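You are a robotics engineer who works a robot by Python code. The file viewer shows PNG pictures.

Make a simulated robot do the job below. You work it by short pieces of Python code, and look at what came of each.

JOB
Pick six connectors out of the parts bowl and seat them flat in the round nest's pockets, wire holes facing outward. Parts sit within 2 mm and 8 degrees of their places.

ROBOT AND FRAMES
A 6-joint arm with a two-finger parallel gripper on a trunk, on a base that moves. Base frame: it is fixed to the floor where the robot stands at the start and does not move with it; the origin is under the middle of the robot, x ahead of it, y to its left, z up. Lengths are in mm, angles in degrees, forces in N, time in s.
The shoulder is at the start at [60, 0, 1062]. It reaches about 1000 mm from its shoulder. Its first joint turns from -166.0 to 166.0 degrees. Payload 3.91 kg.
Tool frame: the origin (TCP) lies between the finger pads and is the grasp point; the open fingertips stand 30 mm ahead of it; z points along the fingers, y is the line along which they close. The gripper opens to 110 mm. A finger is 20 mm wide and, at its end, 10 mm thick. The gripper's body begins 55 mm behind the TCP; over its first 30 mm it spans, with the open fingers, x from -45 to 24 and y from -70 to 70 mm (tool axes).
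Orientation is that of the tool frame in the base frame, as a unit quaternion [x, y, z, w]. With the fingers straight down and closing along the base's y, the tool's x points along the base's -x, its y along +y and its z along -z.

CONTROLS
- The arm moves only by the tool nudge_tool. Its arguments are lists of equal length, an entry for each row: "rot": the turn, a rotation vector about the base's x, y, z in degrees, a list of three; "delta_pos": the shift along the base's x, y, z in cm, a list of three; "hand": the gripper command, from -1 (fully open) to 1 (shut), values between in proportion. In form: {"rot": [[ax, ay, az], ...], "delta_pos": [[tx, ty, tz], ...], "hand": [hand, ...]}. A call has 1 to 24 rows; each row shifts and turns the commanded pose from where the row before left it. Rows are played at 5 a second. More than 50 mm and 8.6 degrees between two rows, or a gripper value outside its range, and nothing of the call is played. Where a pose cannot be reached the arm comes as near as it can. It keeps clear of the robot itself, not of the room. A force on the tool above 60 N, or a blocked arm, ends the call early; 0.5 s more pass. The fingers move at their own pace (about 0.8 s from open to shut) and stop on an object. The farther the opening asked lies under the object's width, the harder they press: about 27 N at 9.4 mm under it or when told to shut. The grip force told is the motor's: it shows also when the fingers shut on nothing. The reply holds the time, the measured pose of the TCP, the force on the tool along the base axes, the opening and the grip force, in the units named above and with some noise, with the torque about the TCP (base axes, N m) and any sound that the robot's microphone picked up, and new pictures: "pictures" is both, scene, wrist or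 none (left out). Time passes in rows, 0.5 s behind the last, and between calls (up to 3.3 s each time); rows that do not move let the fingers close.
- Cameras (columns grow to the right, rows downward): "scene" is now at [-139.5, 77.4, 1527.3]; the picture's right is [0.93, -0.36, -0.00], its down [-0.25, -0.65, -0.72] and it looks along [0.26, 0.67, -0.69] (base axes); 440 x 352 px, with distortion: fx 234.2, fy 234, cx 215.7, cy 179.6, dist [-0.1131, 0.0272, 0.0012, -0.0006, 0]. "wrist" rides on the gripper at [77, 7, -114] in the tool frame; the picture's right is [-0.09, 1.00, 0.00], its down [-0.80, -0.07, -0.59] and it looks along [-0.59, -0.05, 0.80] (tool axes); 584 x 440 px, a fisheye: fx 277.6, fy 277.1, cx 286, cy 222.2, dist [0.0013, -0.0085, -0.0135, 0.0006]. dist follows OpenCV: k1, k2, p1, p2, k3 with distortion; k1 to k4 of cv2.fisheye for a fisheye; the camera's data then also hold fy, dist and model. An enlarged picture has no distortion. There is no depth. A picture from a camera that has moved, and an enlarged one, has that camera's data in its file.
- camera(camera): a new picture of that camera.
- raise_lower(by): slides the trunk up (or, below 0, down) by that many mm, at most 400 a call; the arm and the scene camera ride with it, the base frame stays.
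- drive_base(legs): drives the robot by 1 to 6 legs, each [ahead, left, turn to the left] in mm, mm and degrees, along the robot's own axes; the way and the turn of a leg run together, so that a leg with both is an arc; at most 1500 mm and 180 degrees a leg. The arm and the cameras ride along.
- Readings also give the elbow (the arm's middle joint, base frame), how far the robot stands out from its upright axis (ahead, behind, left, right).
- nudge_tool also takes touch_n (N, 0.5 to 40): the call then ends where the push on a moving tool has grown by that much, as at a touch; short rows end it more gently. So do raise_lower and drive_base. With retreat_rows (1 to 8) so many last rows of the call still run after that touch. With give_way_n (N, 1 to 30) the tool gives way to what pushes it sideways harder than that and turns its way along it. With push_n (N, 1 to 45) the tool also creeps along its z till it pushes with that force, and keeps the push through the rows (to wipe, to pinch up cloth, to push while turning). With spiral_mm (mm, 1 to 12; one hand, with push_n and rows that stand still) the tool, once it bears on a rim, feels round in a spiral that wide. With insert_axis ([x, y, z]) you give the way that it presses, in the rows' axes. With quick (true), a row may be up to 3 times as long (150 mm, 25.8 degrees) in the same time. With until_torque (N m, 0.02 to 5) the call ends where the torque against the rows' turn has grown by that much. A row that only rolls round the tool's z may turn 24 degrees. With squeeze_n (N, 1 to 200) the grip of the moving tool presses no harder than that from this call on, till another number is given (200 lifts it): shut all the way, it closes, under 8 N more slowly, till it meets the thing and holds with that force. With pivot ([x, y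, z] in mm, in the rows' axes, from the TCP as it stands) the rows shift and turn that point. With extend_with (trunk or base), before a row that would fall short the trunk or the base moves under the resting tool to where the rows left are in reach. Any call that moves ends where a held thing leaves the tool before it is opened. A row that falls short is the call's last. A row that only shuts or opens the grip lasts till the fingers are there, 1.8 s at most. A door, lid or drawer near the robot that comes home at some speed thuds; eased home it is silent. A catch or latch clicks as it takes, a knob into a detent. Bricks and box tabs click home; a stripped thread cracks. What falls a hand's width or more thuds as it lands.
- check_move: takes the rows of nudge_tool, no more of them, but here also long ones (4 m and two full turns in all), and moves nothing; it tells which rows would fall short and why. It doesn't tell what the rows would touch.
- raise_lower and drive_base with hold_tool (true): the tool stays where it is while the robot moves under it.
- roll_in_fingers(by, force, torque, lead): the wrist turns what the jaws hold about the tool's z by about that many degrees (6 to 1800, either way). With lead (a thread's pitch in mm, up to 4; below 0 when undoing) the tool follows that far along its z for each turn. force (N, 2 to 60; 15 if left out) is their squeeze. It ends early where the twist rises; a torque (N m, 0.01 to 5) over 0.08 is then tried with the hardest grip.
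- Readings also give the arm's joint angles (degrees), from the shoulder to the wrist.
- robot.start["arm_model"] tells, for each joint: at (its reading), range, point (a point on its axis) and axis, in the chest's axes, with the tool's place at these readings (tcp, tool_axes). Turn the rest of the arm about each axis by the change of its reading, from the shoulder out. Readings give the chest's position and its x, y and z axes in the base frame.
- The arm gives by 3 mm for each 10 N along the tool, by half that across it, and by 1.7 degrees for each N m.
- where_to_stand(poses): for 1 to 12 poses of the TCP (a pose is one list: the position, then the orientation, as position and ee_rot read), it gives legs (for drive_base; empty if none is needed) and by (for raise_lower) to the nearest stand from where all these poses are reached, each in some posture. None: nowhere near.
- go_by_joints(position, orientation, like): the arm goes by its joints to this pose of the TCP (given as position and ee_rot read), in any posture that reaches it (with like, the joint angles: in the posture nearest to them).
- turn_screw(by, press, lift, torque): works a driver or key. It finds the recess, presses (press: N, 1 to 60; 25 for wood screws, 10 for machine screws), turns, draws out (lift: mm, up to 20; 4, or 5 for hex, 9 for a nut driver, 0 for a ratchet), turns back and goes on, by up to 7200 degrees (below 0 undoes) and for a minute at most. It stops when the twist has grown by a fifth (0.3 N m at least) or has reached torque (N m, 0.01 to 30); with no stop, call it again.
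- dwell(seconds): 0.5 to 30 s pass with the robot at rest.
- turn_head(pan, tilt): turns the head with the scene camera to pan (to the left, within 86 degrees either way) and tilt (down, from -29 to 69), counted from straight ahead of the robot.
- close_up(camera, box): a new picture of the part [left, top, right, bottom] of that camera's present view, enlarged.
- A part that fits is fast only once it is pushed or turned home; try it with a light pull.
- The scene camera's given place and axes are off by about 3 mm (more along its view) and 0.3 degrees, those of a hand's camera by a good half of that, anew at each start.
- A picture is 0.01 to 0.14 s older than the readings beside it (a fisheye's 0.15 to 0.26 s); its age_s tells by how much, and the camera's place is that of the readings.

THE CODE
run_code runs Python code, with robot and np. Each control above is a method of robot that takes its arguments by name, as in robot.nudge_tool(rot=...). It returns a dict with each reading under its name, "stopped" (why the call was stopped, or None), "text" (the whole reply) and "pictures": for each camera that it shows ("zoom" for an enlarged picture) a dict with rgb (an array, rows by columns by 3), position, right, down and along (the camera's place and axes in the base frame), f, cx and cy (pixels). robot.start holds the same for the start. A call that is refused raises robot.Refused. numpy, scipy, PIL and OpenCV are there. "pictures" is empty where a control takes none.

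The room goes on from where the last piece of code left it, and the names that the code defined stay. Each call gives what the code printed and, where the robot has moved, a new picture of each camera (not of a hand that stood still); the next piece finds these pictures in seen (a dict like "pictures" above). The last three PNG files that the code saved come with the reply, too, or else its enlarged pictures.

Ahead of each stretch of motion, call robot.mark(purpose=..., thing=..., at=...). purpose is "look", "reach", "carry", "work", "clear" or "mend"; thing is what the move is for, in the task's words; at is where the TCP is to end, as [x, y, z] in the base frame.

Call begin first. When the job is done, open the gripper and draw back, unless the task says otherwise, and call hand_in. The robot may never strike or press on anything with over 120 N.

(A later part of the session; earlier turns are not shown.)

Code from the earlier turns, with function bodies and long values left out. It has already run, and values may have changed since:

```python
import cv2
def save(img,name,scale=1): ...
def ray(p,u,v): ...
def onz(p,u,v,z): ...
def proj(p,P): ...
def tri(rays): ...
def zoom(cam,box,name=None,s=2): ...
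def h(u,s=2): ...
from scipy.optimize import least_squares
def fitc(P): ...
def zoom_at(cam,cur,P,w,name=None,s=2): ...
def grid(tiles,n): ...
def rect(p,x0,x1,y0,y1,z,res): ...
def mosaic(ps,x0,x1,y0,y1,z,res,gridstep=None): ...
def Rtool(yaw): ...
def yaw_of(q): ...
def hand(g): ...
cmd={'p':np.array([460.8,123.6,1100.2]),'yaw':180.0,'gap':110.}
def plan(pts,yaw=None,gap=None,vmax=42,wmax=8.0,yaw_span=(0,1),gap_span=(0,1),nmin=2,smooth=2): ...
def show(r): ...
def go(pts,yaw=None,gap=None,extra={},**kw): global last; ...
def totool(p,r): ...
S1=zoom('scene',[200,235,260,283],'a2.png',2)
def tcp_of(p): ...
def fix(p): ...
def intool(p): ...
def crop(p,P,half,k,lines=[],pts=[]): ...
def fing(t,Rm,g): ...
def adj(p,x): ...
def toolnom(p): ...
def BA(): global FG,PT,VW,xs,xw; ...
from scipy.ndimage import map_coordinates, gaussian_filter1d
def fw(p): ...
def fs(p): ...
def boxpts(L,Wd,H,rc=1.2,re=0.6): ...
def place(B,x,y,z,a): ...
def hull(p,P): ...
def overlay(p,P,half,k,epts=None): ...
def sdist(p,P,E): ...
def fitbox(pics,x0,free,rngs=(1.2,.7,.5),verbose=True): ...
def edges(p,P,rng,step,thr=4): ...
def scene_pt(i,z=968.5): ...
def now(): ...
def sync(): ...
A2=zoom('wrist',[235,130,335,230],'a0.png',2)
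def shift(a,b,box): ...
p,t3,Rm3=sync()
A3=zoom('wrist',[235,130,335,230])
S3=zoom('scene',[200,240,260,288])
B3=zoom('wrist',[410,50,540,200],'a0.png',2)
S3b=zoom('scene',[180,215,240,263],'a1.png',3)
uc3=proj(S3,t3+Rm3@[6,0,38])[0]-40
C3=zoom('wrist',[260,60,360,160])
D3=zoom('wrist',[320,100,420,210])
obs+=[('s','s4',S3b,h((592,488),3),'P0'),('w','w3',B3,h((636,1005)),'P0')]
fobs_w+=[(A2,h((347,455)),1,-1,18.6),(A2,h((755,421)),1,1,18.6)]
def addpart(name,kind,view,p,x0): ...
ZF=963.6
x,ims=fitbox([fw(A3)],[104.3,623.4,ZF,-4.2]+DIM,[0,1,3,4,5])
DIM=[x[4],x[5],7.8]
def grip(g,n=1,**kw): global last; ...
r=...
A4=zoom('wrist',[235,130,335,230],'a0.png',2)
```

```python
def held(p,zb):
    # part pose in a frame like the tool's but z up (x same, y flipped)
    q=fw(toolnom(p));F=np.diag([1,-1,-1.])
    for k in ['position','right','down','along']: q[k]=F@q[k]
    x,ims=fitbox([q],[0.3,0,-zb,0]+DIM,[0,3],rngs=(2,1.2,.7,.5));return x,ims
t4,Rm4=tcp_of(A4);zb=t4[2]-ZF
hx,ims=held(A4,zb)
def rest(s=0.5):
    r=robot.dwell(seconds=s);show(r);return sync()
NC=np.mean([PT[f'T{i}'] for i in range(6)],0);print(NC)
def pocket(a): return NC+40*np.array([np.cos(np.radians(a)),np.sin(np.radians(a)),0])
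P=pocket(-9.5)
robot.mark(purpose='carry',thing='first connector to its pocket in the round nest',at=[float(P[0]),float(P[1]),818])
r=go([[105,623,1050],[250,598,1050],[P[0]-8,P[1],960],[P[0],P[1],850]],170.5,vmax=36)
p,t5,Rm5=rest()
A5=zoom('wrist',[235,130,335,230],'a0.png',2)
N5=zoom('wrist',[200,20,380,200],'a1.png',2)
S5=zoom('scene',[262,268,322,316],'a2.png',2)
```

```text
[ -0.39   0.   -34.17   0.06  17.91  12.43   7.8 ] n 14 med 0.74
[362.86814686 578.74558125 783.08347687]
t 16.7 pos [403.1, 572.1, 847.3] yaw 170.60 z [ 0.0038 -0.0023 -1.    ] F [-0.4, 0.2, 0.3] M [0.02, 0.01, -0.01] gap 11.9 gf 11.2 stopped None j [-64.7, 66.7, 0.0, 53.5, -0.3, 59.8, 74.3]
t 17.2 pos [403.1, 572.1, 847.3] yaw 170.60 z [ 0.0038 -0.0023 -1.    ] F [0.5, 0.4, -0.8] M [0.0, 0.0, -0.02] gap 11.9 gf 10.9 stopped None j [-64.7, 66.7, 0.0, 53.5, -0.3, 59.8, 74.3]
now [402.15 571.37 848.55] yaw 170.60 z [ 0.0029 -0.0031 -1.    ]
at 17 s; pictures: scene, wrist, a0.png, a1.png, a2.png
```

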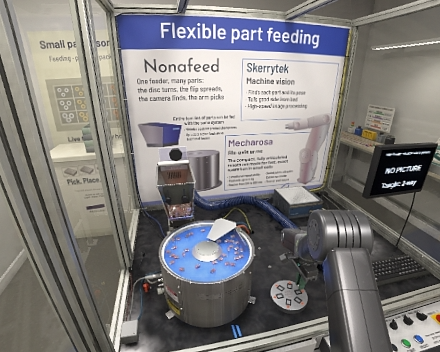

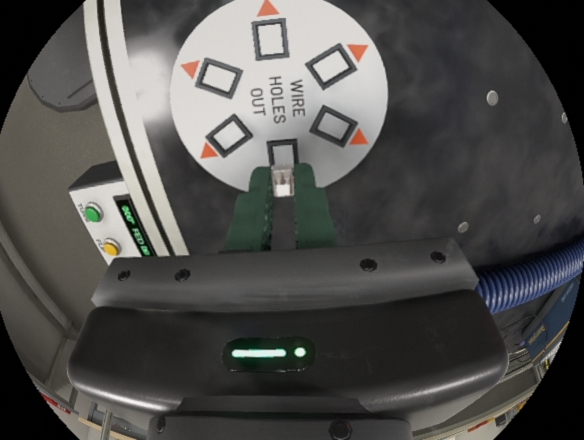

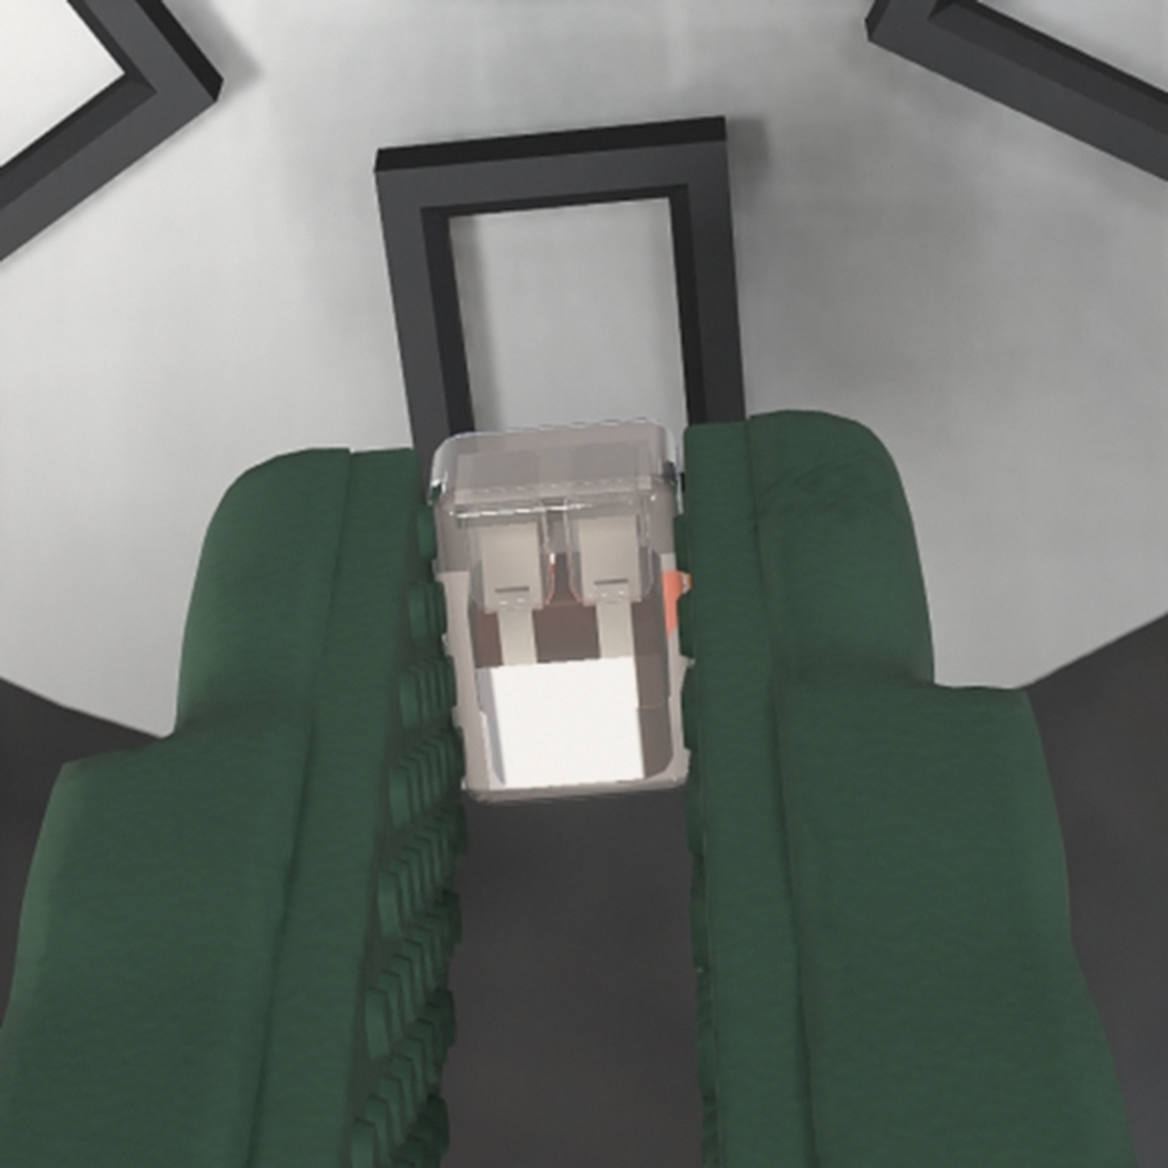

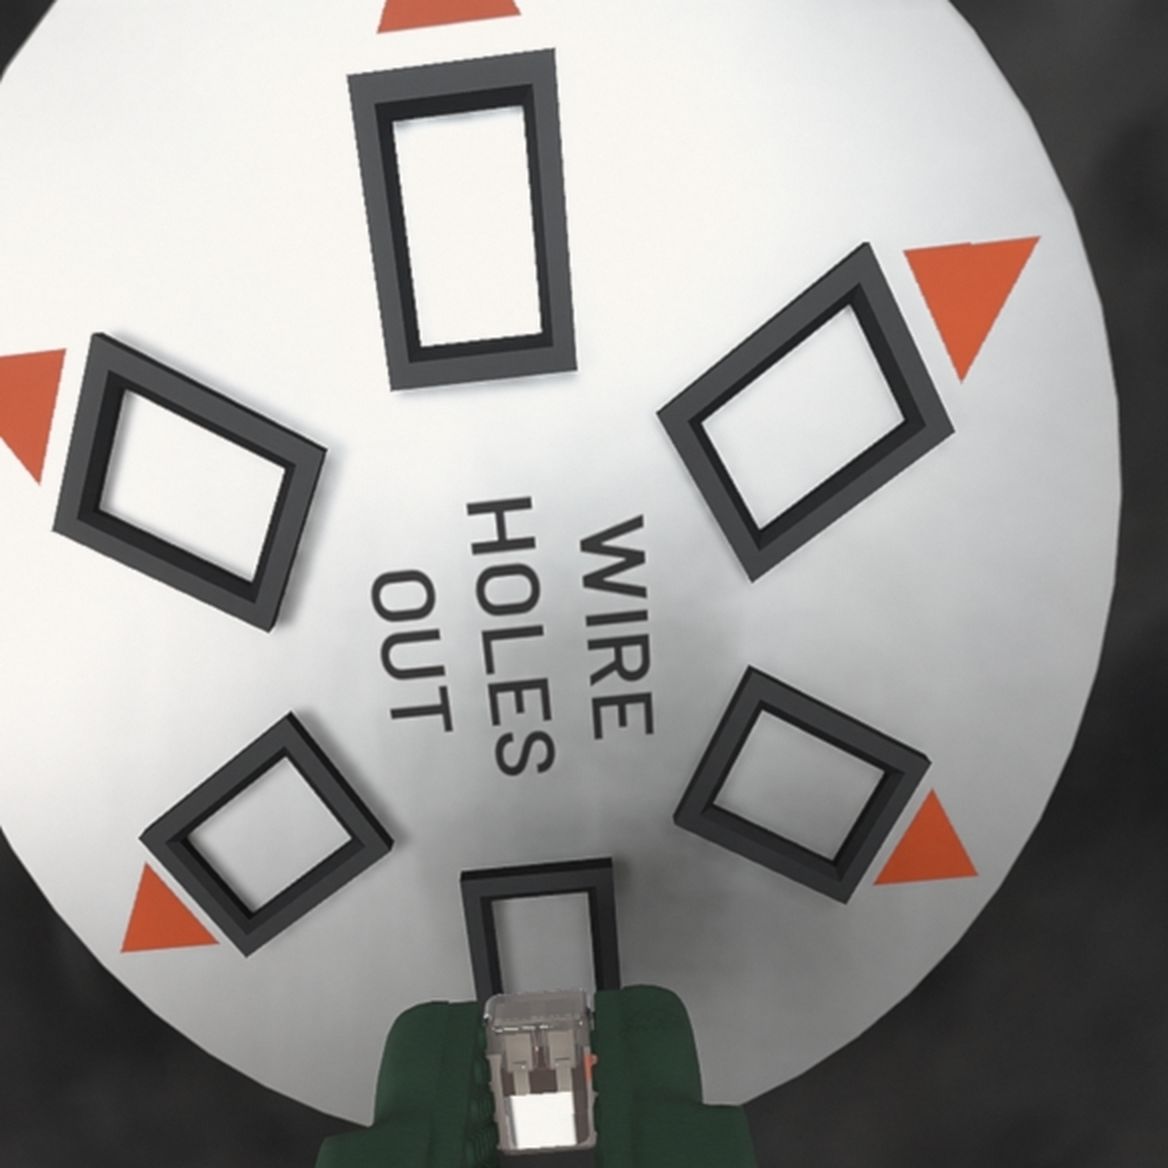

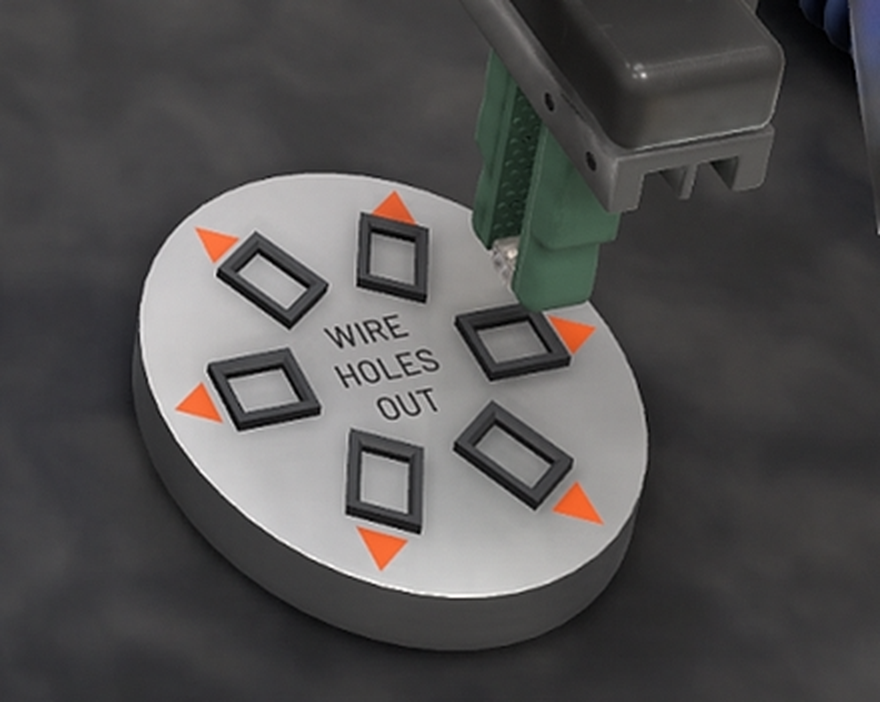

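```python
save(crop(S5,t5+Rm5@[6,0,33],40,12),'a0.png')
uc5=proj(S5,t5+Rm5@[6,0,33])[0]-40
save(crop(fs(S5),t5+Rm5@[6,0,33],40,12,fing(t5,Rm5,11.9)),'a1.png')
N5b=zoom('wrist',[160,0,390,200],'a2.png',2)
```

```text
at 17 s; pictures: a0.png, a1.png, a2.png
```

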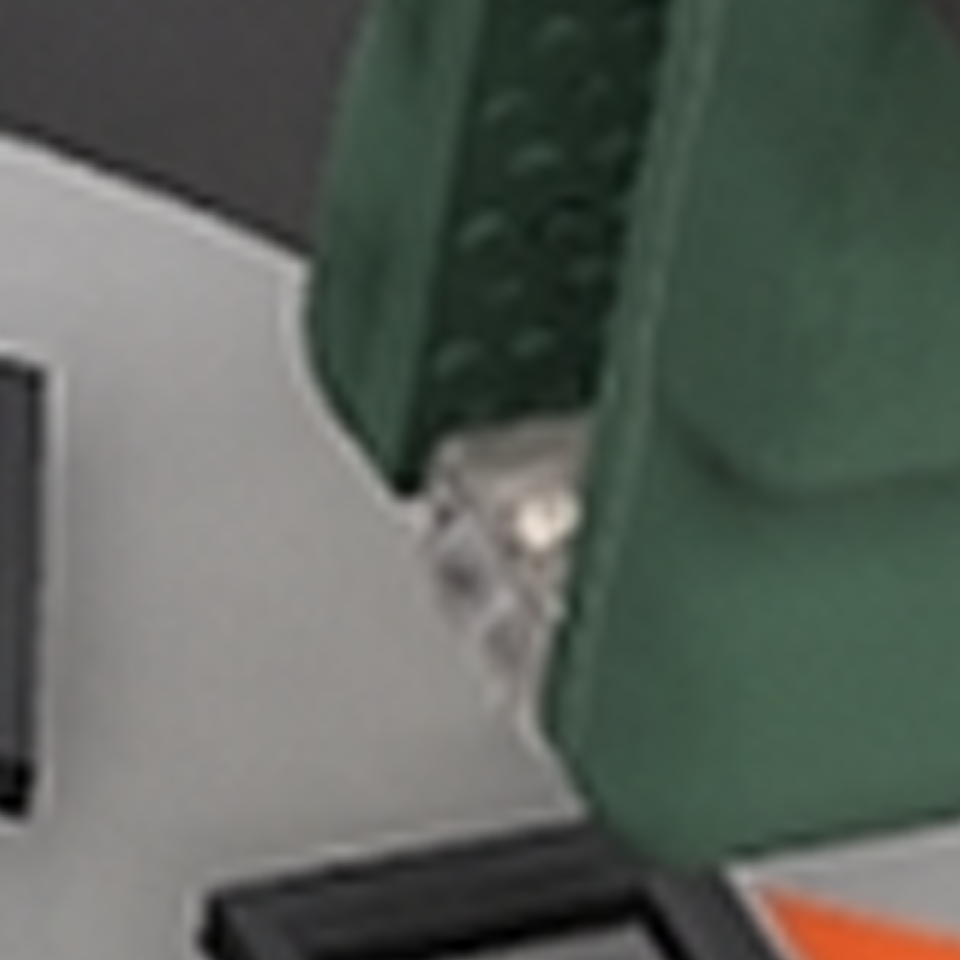

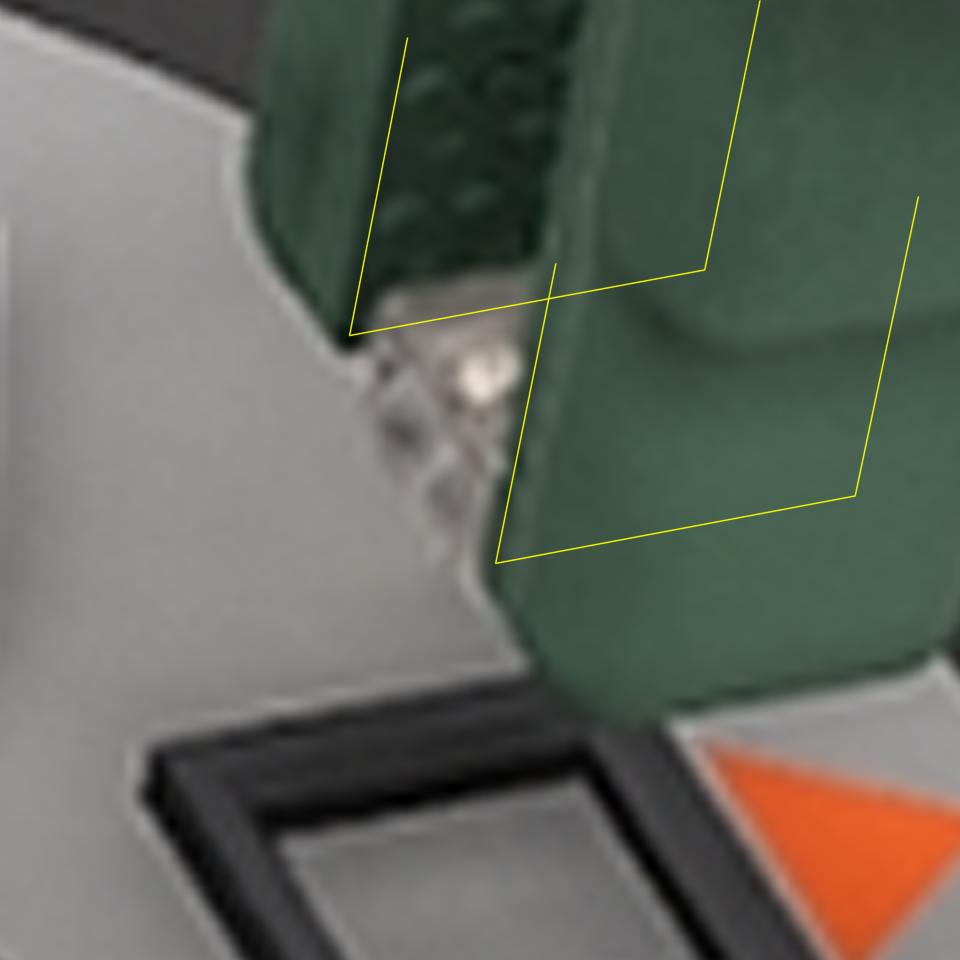

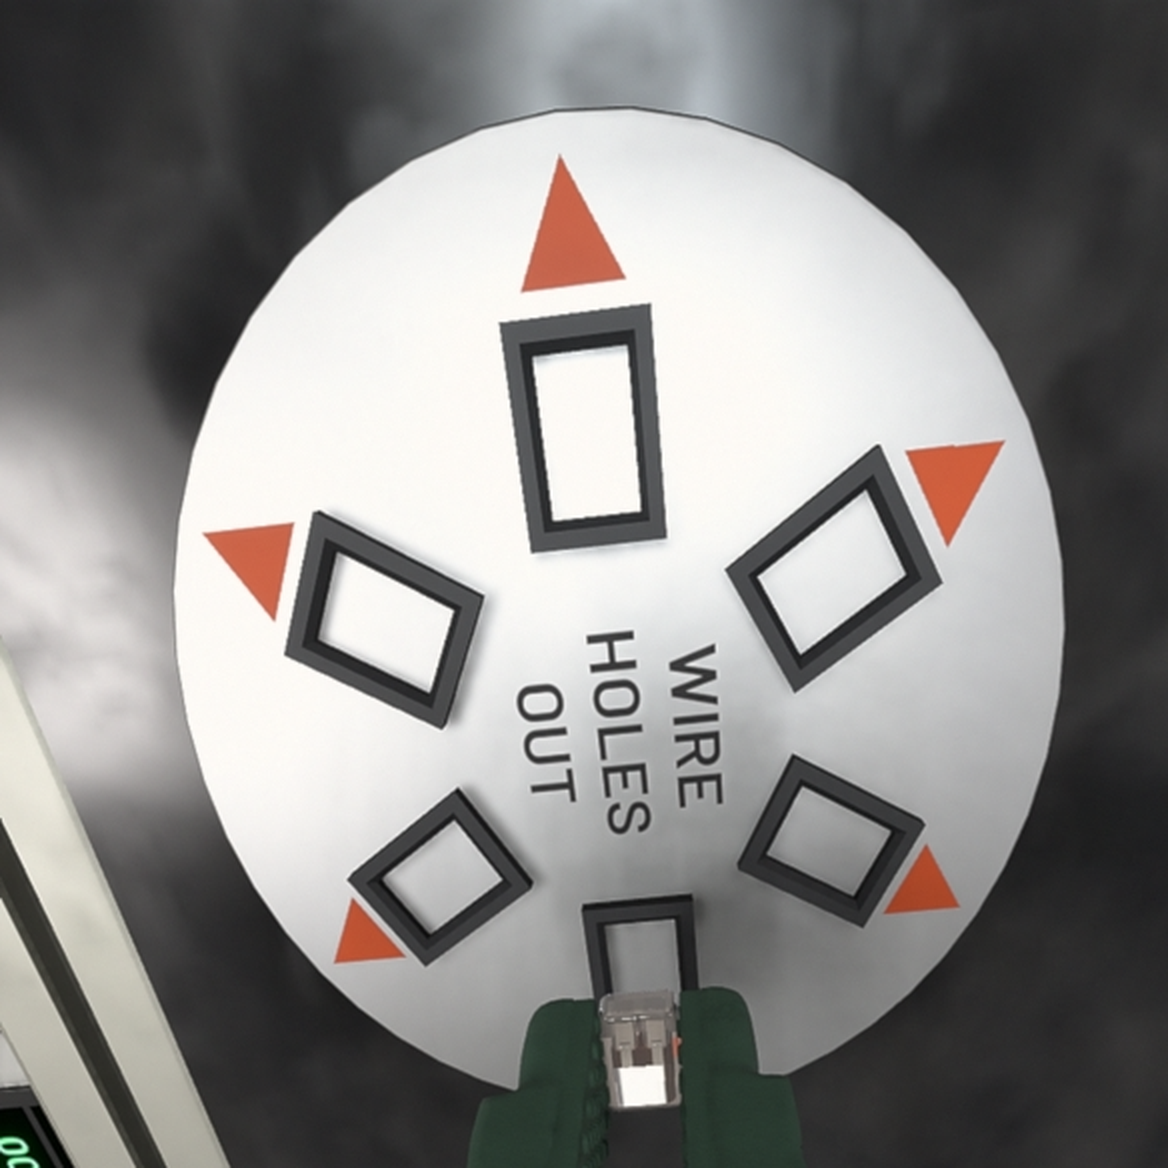

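```python
no=[]
def ad(p,k,typ,pts):
    for (a,b),uv in pts.items(): no.append((p,k,typ,a,b,np.array(h(uv))))
for k,uv in {3:(560,153),2:(1005,440),1:(960,907),5:(334,963),4:(202,533)}.items(): ad('N5b',k,'tip',{(0,0):uv})
for k,uv in {3:(175,409),2:(195,227),1:(395,190),0:(596,330),5:(603,524),4:(382,571)}.items(): ad('S5',k,'tip',{(0,0):uv})
ad('N5',3,'ot',{(1,1):(347,75),(1,-1):(555,48),(-1,-1):(577,371),(-1,1):(391,391)})
ad('N5',3,'ct',{(1,1):(375,102),(1,-1):(533,84),(-1,-1):(553,349),(-1,1):(409,362)})
ad('N5',3,'ib',{(1,1):(393,122),(1,-1):(523,105),(-1,-1):(542,333),(-1,1):(420,347)})
ad('N5',2,'ot',{(1,1):(868,243),(1,-1):(955,431),(-1,-1):(753,582),(-1,1):(657,412)})
ad('N5',1,'ot',{(1,-1):(847,904),(1,1):(930,763),(-1,-1):(674,821)});ad('N5',1,'ob',{(-1,1):(749,666)})
ad('A5',0,'ob',{(-1,-1):(378,149),(-1,1):(724,116)});ad('A5',0,'ot',{(-1,-1):(375,171),(-1,1):(726,139)});ad('A5',0,'ct',{(-1,-1):(421,208),(-1,1):(688,184)})
ad('N5',5,'ot',{(1,-1):(139,838),(1,1):(246,957),(-1,1):(391,850)});ad('N5',5,'ob',{(-1,-1):(293,711)})
ad('N5',4,'ot',{(1,-1):(94,334),(1,1):(52,530),(-1,1):(268,632)})
ad('S5',0,'ob',{(-1,-1):(490,381),(1,-1):(567,366)});ad('S5',0,'ot',{(-1,1):(456,316)})
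ad('S5',3,'ob',{(1,1):(238,431),(-1,1):(320,415)});ad('S5',3,'ot',{(-1,-1):(289,347),(1,-1):(208,362)})
ad('S5',1,'ot',{(1,1):(359,211),(1,-1):(429,226)});ad('S5',1,'ob',{(-1,-1):(425,303),(-1,1):(357,287)})
def npt(m,k,typ,a,b):
    cx,cy,cz,a0,Rt,Rp,lo,wo,hw,lc,wc,li,wi=m[:13]
    r,s,z={'tip':(Rt,0,0),'ot':(Rp+a*lo,b*wo,hw),'ob':(Rp+a*lo,b*wo,0),'ct':(Rp+a*lc,b*wc,hw),'ib':(Rp+a*li,b*wi,0)}[typ]
    an=np.radians(a0+60*k);v=np.array([r*np.cos(an)-s*np.sin(an),r*np.sin(an)+s*np.cos(an),z])
    v[2]+=m[13]*v[0]+m[14]*v[1]
    return v+[cx,cy,cz]
def f(x):
    pics={'N5':fw(N5),'N5b':fw(N5b),'A5':fw(A5),'S5':adj(S5,xs+np.r_[x[15:17],0,0,0,0])}
    res=[proj(pics[p],npt(x,k,typ,a,b))[0]-uv for p,k,typ,a,b,uv in no]
    res.append(proj(pics['S5'],t5+Rm5@[9.59,11.9/2+.93,30])[0]-(uc5+np.array([402,502])/12))
    return np.concatenate(res)
rr=least_squares(f,[363,578.7,783,-9.5,68,40,13,10,4,11,8,9.5,6.7,0,0,0,0])
NM=rr.x[:15];print(dict(zip('cx cy cz a0 Rt Rp lo wo hw lc wc li wi tx ty sx sy'.split(),rr.x.round(3).tolist())),np.sqrt(np.mean(rr.fun**2)),np.abs(rr.fun).max())
print(npt(NM,0,'ib',0,0),t5+Rm5@[hx[0],0,zb])
```

```text
{'cx': 362.206, 'cy': 577.598, 'cz': 785.662, 'a0': -9.048, 'Rt': 67.967, 'Rp': 39.89, 'lo': 12.783, 'wo': 10.047, 'hw': 3.646, 'lc': 10.452, 'wc': 7.708, 'li': 9.285, 'wi': 6.578, 'tx': -0.0, 'ty': -0.001, 'sx': 0.37, 'sy': -1.183} 0.45850054127280104 1.5807127207766598
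[401.59950245 571.32470268 785.65855417] [402.62974214 571.20188462 814.37827406]
at 17 s; pictures: none, as the robot has not moved
```

```python
NM[13:15]=0
def nest_fit(pics,m0,rngs=(2.5,1.2,.6),show_name=None):
    m=np.array(m0,float)
    body=lambda m,k:np.array([npt(m,k,t,a,b) for t in('ot','ob') for a in(1,-1) for b in(1,-1)])
    for rg in rngs:
        E=[]
        for p in pics:
            img=p['rgb'].astype(float);Hh,Ww=img.shape[:2]
            for k in range(6):
                B=body(m,k)
                if (B.mean(0)-p['position'])@p['along']<30: continue
                H=hull(p,B);c=H.mean(0);sc=np.linalg.norm(proj(p,B.mean(0)+p['right'])-proj(p,B.mean(0)));out=[]
                for a,b in zip(H,np.roll(H,-1,0)):
                    l=np.linalg.norm(b-a)
                    if l<6*sc: continue
                    d=(b-a)/l;n=np.array([d[1],-d[0]]);n*=np.sign(n@(a-c))
                    for u in np.linspace(.08,.92,10):
                        q=a+d*l*u;s=np.arange(max(4,rg*sc),-max(4,rg*sc),-.25)
                        X=q+s[:,None,None]*n+np.linspace(-2,2,5)[None,:,None]*d
                        if X.min()<1 or X[...,0].max()>Ww-2 or X[...,1].max()>Hh-2: continue
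                        pr=np.stack([map_coordinates(img[...,ch],[X[...,1],X[...,0]],order=1).mean(1) for ch in range(3)],1)
                        g=-gaussian_filter1d(pr[:,0],2.5,order=1)*4;i=int(np.argmax(g))
                        if i<8 or i>len(s)-9 or g[i]<15: continue
                        o,ii=pr[i-8],pr[i+8]
                        if np.ptp(o)>25 or ii[1]-ii[0]>8 or ii[0]-ii[2]>15 or ii.mean()>.62*o.mean(): continue
                        out.append(q+s[i]*n)
                if out: E.append((p,k,np.array(out)))
        def f(v):
            y=m.copy();y[:4]=v;return np.concatenate([sdist(p,body(y,k),e) for p,k,e in E])
        r=least_squares(f,m[:4],loss='cauchy' if rg<2 else 'soft_l1',f_scale=.7);m[:4]=r.x
    print('nest',m[:4].round(2),'n',len(r.fun),'med',np.median(np.abs(r.fun)).round(2))
    if show_name:
        ims=[]
        for p in pics:
            im=p['rgb'].copy()
            for pp,k,e in E:
                if pp is p:
                    cv2.polylines(im,[(hull(p,body(m,k))*16).round().astype(np.int32)],True,(255,255,0),1,cv2.LINE_AA,4)
                    for q in e: cv2.circle(im,tuple(int(a) for a in (q*16).round()),20,(255,0,0),-1,cv2.LINE_AA,4)
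            ims.append(im)
        save(np.hstack(ims),show_name,1.3)
    return m
m=nest_fit([fw(A5),fw(N5)],NM)
def place_err(m,k,t,Rm,hx,zb):
    e=npt(m,k,'ib',0,0)-(t+Rm@[hx[0],-hx[1],zb]);dy=(m[3]+60*k-np.degrees(np.arctan2(Rm[1,0],Rm[0,0]))+90)%180-90
    print('pocket - part',e.round(2),'yaw',round(dy,2));return e,dy
e,dy=place_err(m,0,t5,Rm5,hx,zb)
r=go([cmd['p']+e+[0,0,6]],cmd['yaw']+dy,vmax=10)
p,t,Rm=rest()
A6=zoom('wrist',[235,130,335,230],'a0.png',2);N6=zoom('wrist',[185,30,385,230])
m=nest_fit([fw(A6),fw(N6)],m,show_name='a1.png')
e,dy=place_err(m,0,t,Rm,hx,zb)
```

```text
nest [362.16 577.54 785.69  -9.04] n 261 med 0.02
pocket - part [ -1.08   0.08 -28.69] yaw 0.37
t 18.3 pos [401.4, 570.9, 825.3] yaw 170.60 z [ 0.0037 -0.0043 -1.    ] F [0.7, -0.3, 0.0] M [0.02, 0.03, 0.02] gap 11.9 gf 10.4 stopped None j [-64.8, 68.6, 0.0, 53.4, -0.3, 58.0, 74.3]
t 18.8 pos [400.9, 572.0, 825.8] yaw 170.60 z [ 0.0038 -0.0023 -1.    ] F [0.5, 0.0, 0.2] M [0.01, 0.02, 0.02] gap 11.9 gf 10.9 stopped None j [-64.8, 68.6, 0.0, 53.4, -0.3, 57.9, 74.4]
now [399.19 572.67 825.73] yaw 170.60 z [ 0.0015 -0.0022 -0.9999]
nest [360.22 578.52 784.56  -9.04] n 234 med 0.23
pocket - part [-0.01 -0.28 -7.  ] yaw 0.36
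at 19 s; pictures: scene, wrist, a0.png, a1.png
```

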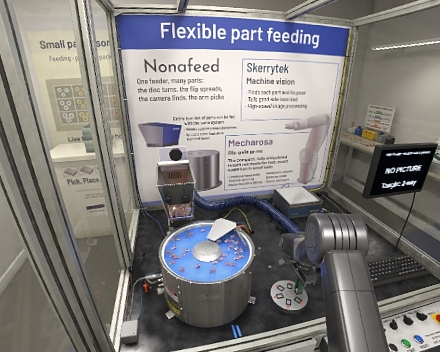

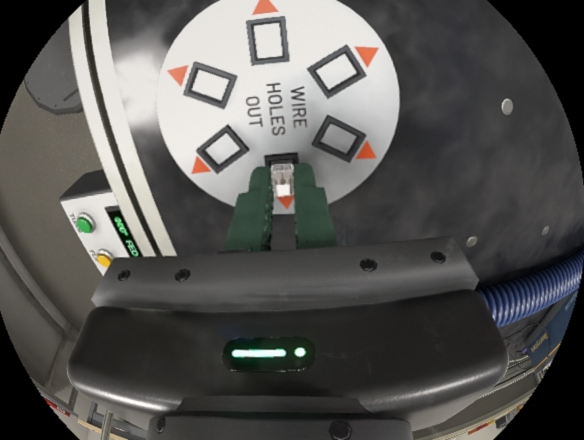

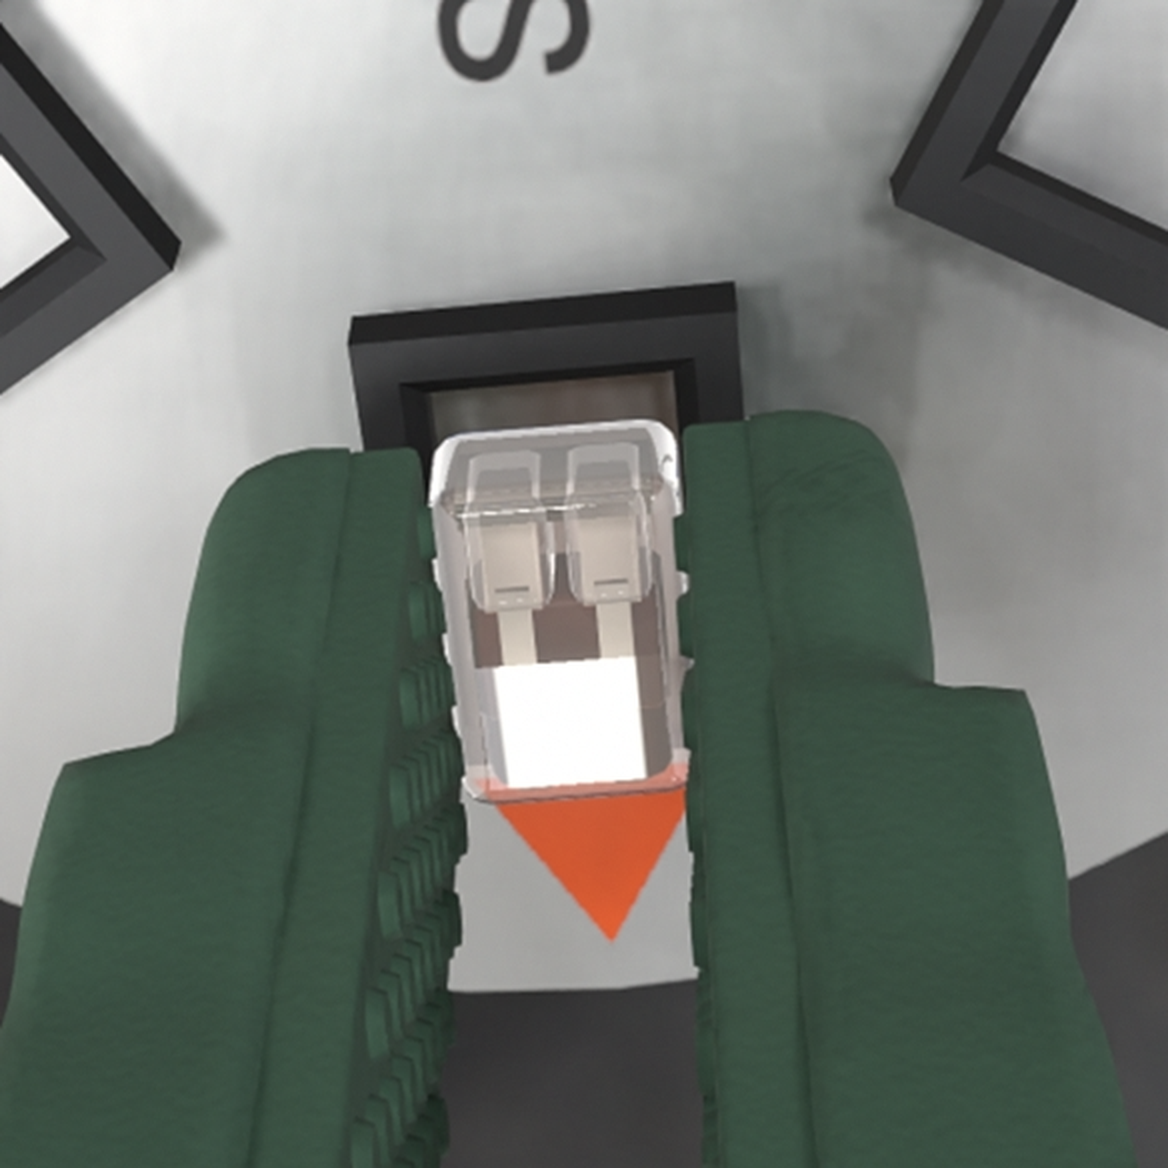

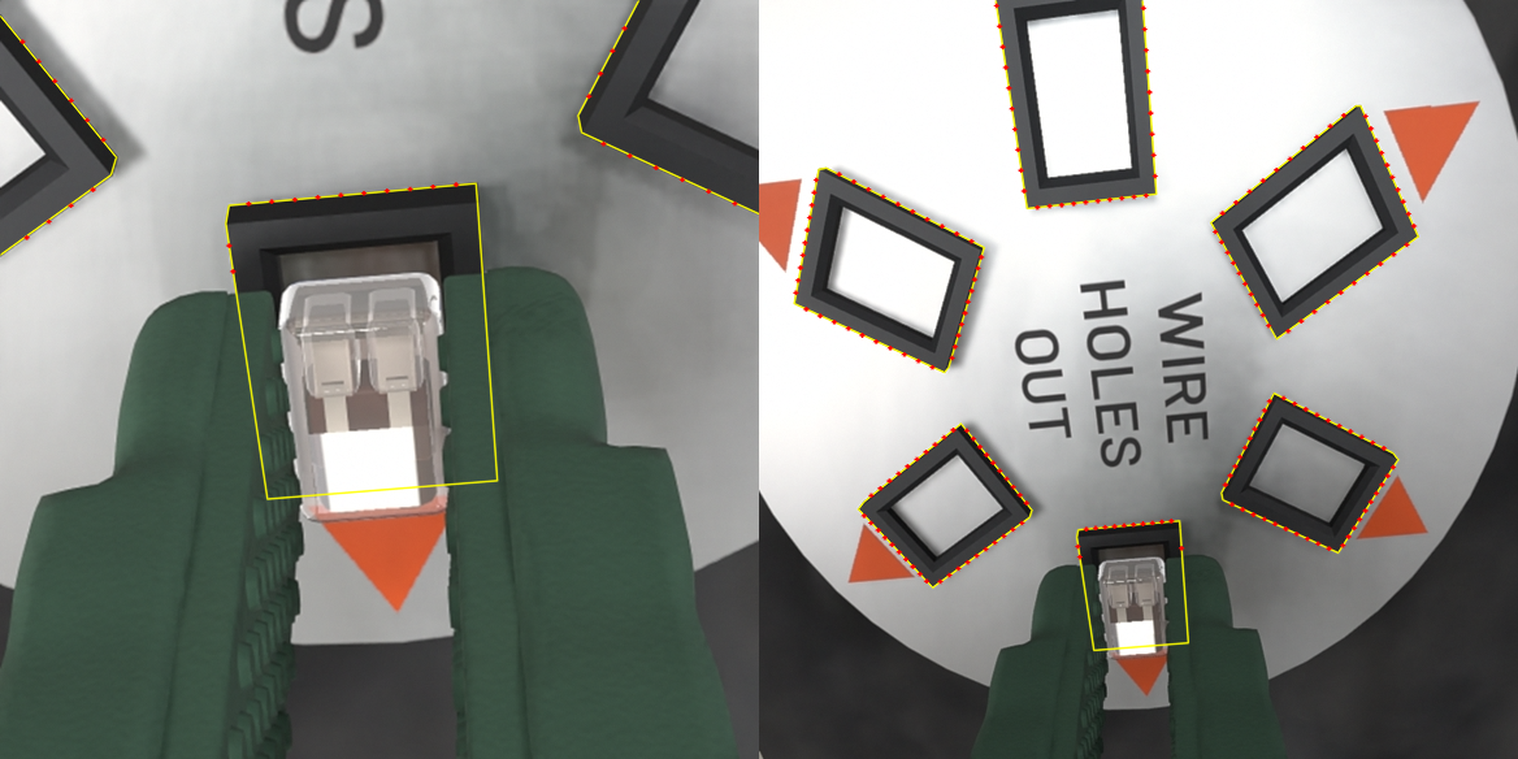

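```python
r=go([cmd['p']+e+[0,0,-0.6]],cmd['yaw']+dy*.5,vmax=2.6,extra=dict(touch_n=3))
p,t,Rm=rest()
A7=zoom('wrist',[235,130,335,230],'a0.png',2);N7=zoom('wrist',[185,30,385,230])
m=nest_fit([fw(A7),fw(N7)],m)
e,dy=place_err(m,0,t,Rm,hx,zb)
S7=zoom('scene',[275,275,320,311],'a1.png',2)
```

```text
t: 20.3
position: [399.7, 572.1, 822.1]
ee_rot: [0.082, 0.997, -0.001, 0.002]
wrist_force: [-0.1, 0.2, -0.7]
moment: [-0.01, -0.01, 0.0]
finger_gap: 11.9
grasp_force: 11.0
joint angles: [-64.9, 68.9, 0.0, 53.6, -0.3, 57.5, 74.5]
elbow: [225.6, 348.1, 1263.6]
joints allow a turn about the tool's z of: [90.0, -240.0]
trunk travel left (down, up): [-477.0, 63.0]
robot x, y, heading: [-0.1, -2.8, 0.1]
stands out: [447.0, 280.0, 656.0, 280.0]
chest position: [0.5, 2.2, 1061.9]
chest axes: [[1.0, 0.0, -0.0006], [0.0, 1.0, -0.0023], [0.0006, 0.0023, 1.0]]
head pan, tilt: [68.9, 24.0]
stopped in row 5: the force on the tool changed by as much as was asked; the commanded pose now lies on the row's line, as far along as the tool got
t 20.3 pos [399.7, 572.1, 822.1] yaw 170.60 z [ 0.0038 -0.0023 -1.    ] F [-0.1, 0.2, -0.7] M [-0.01, -0.01, 0.0] gap 11.9 gf 11.0 stopped stopped in row 5: the force on the tool changed by as much as was asked; the commanded pose now lies on the row's line, as far along as the tool got j [-64.9, 68.9, 0.0, 53.6, -0.3, 57.5, 74.5]
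t 20.9 pos [399.7, 572.1, 822.1] yaw 170.60 z [ 0.0038 -0.0023 -1.    ] F [-0.6, 0.3, 0.7] M [0.01, 0.02, -0.01] gap 11.9 gf 11.6 stopped None j [-64.9, 68.9, 0.0, 53.6, -0.3, 57.5, 74.5]
now [400.74 571.99 821.63] yaw 170.57 z [ 1.9e-03 -9.0e-04 -1.0e+00]
nest [362.92 578.1  784.89  -9.08] n 243 med 0.24
pocket - part [ 1.12 -0.09 -2.57] yaw 0.35
at 21 s; pictures: scene, wrist, a0.png, a1.png
```

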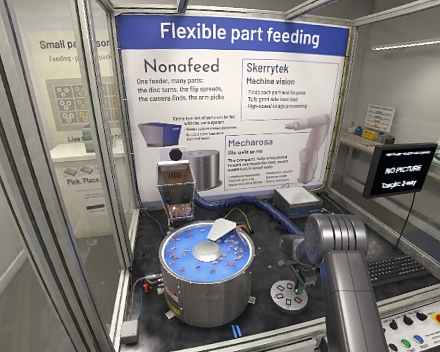

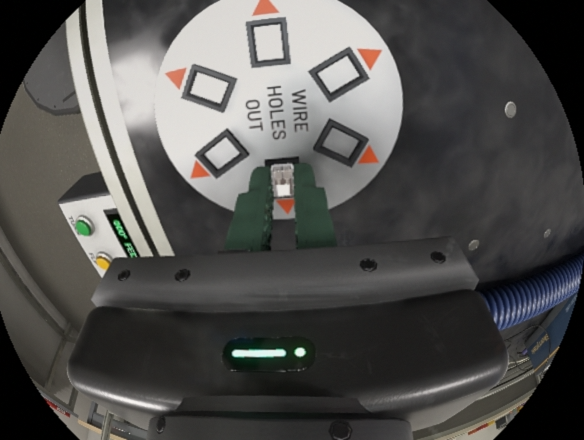

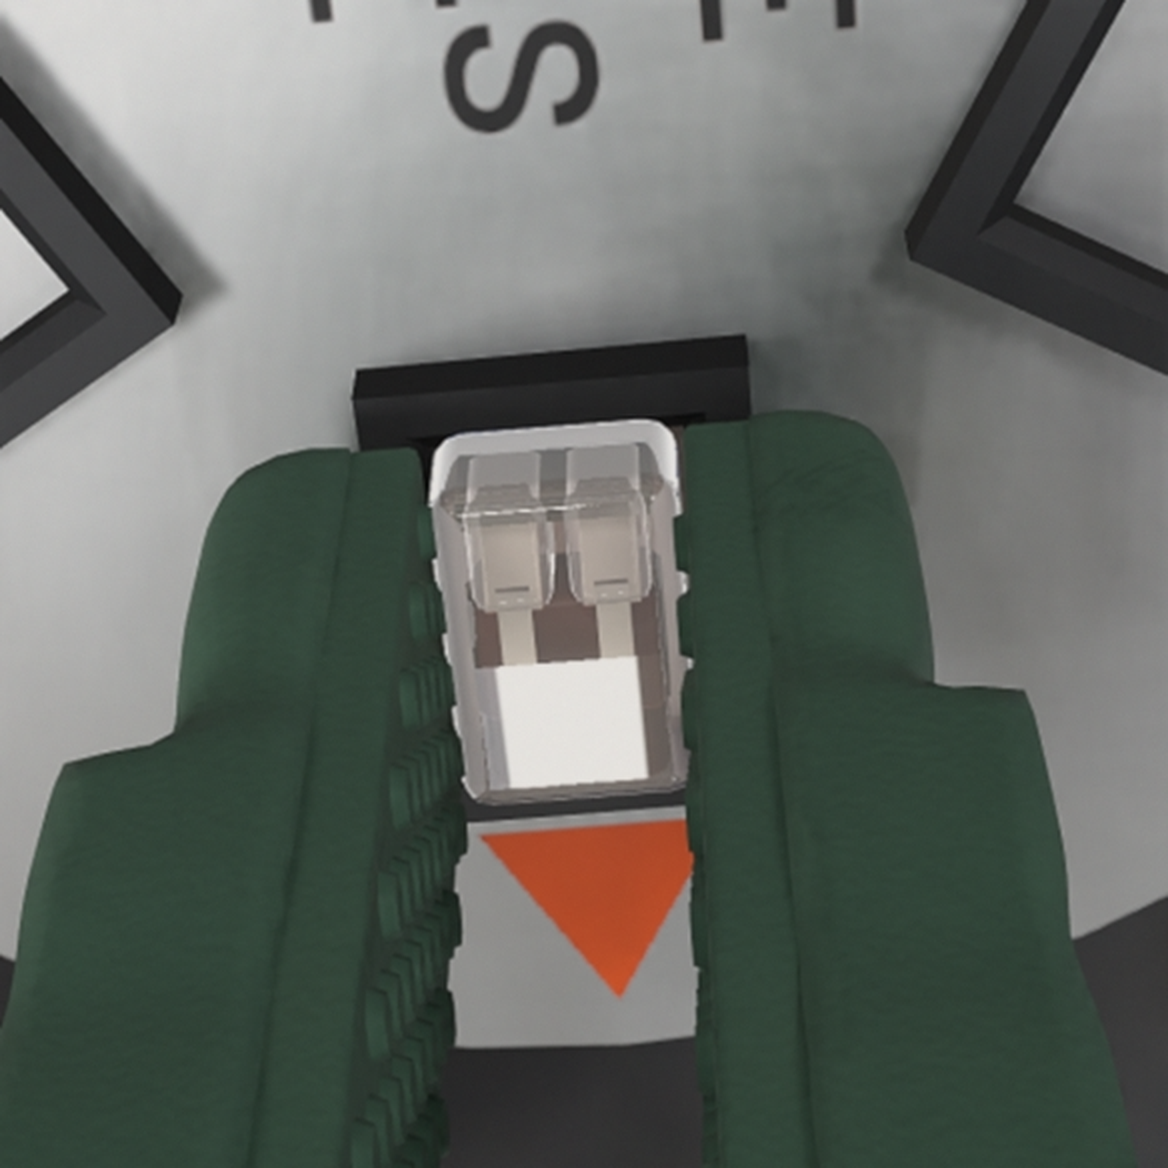

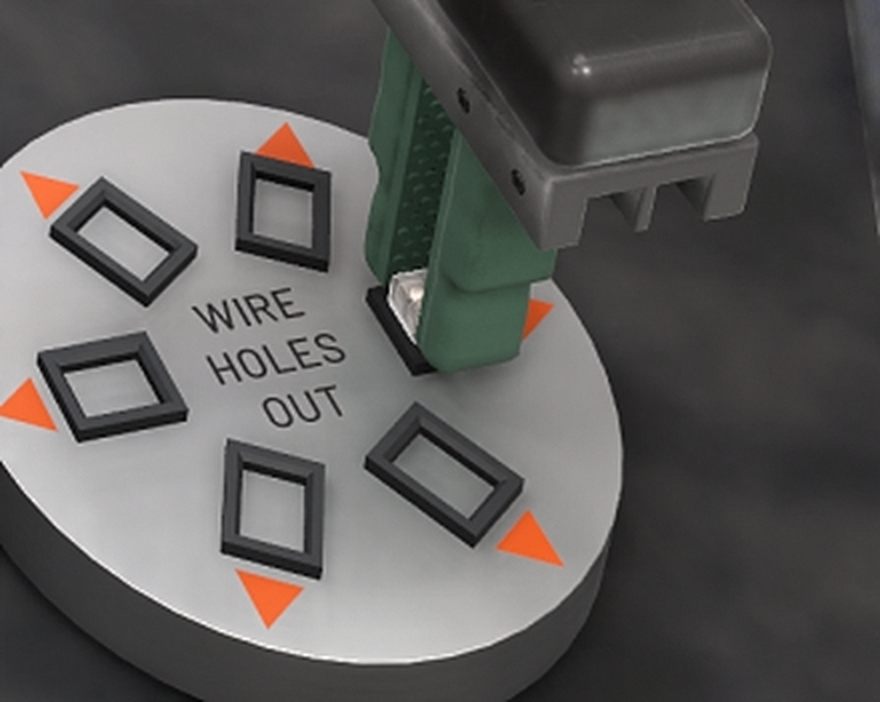

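```python
def steps(ds,gap=None,yaw=0,**kw):
    global last
    ds=np.array(ds,float);n=len(ds);g=cmd['gap'] if gap is None else gap
    r=robot.nudge_tool(rot=[[0,0,yaw/n]]*n,delta_pos=(ds/10).tolist(),hand=[hand(g)]*n,**kw);last=r;cmd['gap']=g;cmd['p']=cmd['p']+ds.sum(0);cmd['yaw']+=yaw;show(r);return r
r=steps([[0.9,-.1,0],[.3,0,-1.1],[0,0,-1.1],[0,0,-1.0]],touch_n=5)
p,t,Rm=rest()
A7=zoom('wrist',[235,130,335,230],'a0.png',2);N7=zoom('wrist',[185,30,385,230])
m=nest_fit([fw(A7),fw(N7)],m,rngs=(4,2.5,1.2,.6))
e,dy=place_err(m,0,t,Rm,hx,zb)
```

```text
t 21.9 pos [403.0, 570.7, 817.9] yaw 170.60 z [ 0.0038 -0.0023 -1.    ] F [0.3, 0.8, 0.6] M [0.05, 0.03, -0.02] gap 11.9 gf 10.5 stopped None j [-64.7, 69.3, 0.0, 53.4, -0.3, 57.3, 74.2]
t 22.4 pos [403.0, 570.7, 817.9] yaw 170.60 z [ 4.e-03 -3.e-04 -1.e+00] F [-1.1, 0.7, -0.1] M [0.02, 0.0, 0.05] gap 11.9 gf 10.4 stopped None j [-64.7, 69.2, 0.0, 53.4, -0.2, 57.3, 74.2]
now [401.89 572.09 817.42] yaw 170.58 z [ 0.0015 -0.0019 -1.    ]
nest [361.79 578.74 783.63  -9.08] n 235 med 0.23
pocket - part [-1.15  0.48  0.38] yaw 0.34
at 22 s; pictures: scene, wrist, a0.png
```

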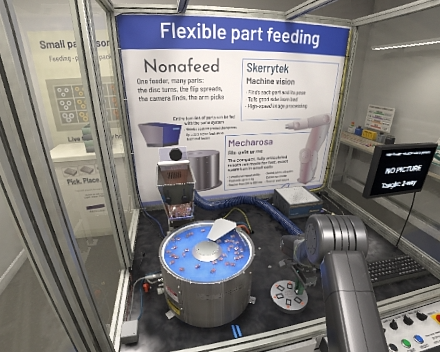

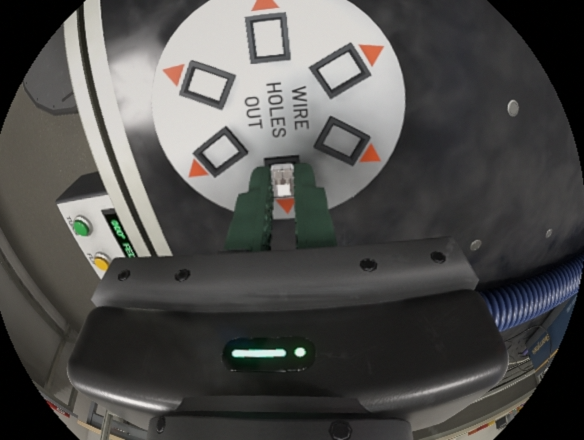

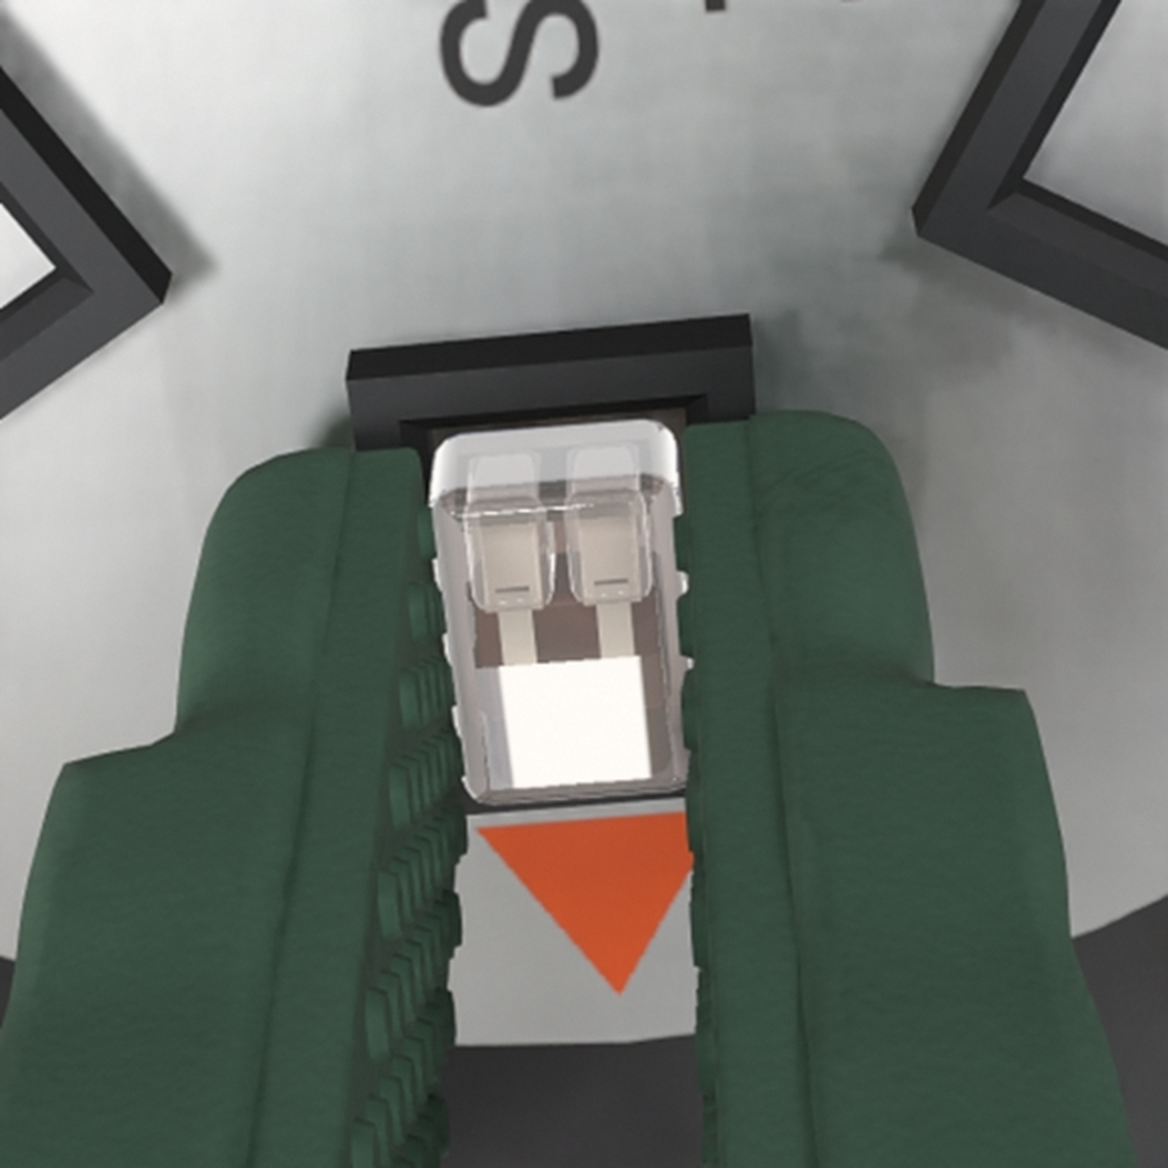

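```python
r=steps([[-.2,.1,-.7],[0,0,-.7],[0,0,-.7],[0,0,-.7]],touch_n=4)
p,t,Rm=rest()
A7=zoom('wrist',[235,130,335,230],'a0.png',2);N7=zoom('wrist',[185,30,385,230])
m=nest_fit([fw(A7),fw(N7)],m,rngs=(4,2.5,1.2,.6))
e,dy=place_err(m,0,t,Rm,hx,zb)
S7=zoom('scene',[275,275,320,311],'a1.png',2)
```

```text
t 23.7 pos [402.9, 570.7, 817.8] yaw 170.60 z [ 0.0038 -0.0023 -1.    ] F [-0.1, 1.1, 1.3] M [0.01, 0.03, 0.0] gap 11.9 gf 10.6 stopped stopped in row 4: the force on the tool changed by as much as was asked; the commanded pose now lies on the row's line, as far along as the tool got j [-64.7, 69.3, 0.0, 53.4, -0.3, 57.3, 74.3]
t 24.2 pos [402.9, 570.7, 817.8] yaw 170.60 z [ 0.0038 -0.0023 -1.    ] F [0.1, -0.4, 0.0] M [0.03, 0.02, 0.0] gap 11.9 gf 10.4 stopped None j [-64.7, 69.3, 0.0, 53.4, -0.3, 57.3, 74.3]
now [401.74 572.12 817.27] yaw 170.55 z [ 0.002  -0.0031 -1.    ]
nest [361.73 578.7  783.65  -9.09] n 237 med 0.23
pocket - part [-1.07  0.44  0.55] yaw 0.36
at 24 s; pictures: scene, wrist, a0.png, a1.png
```

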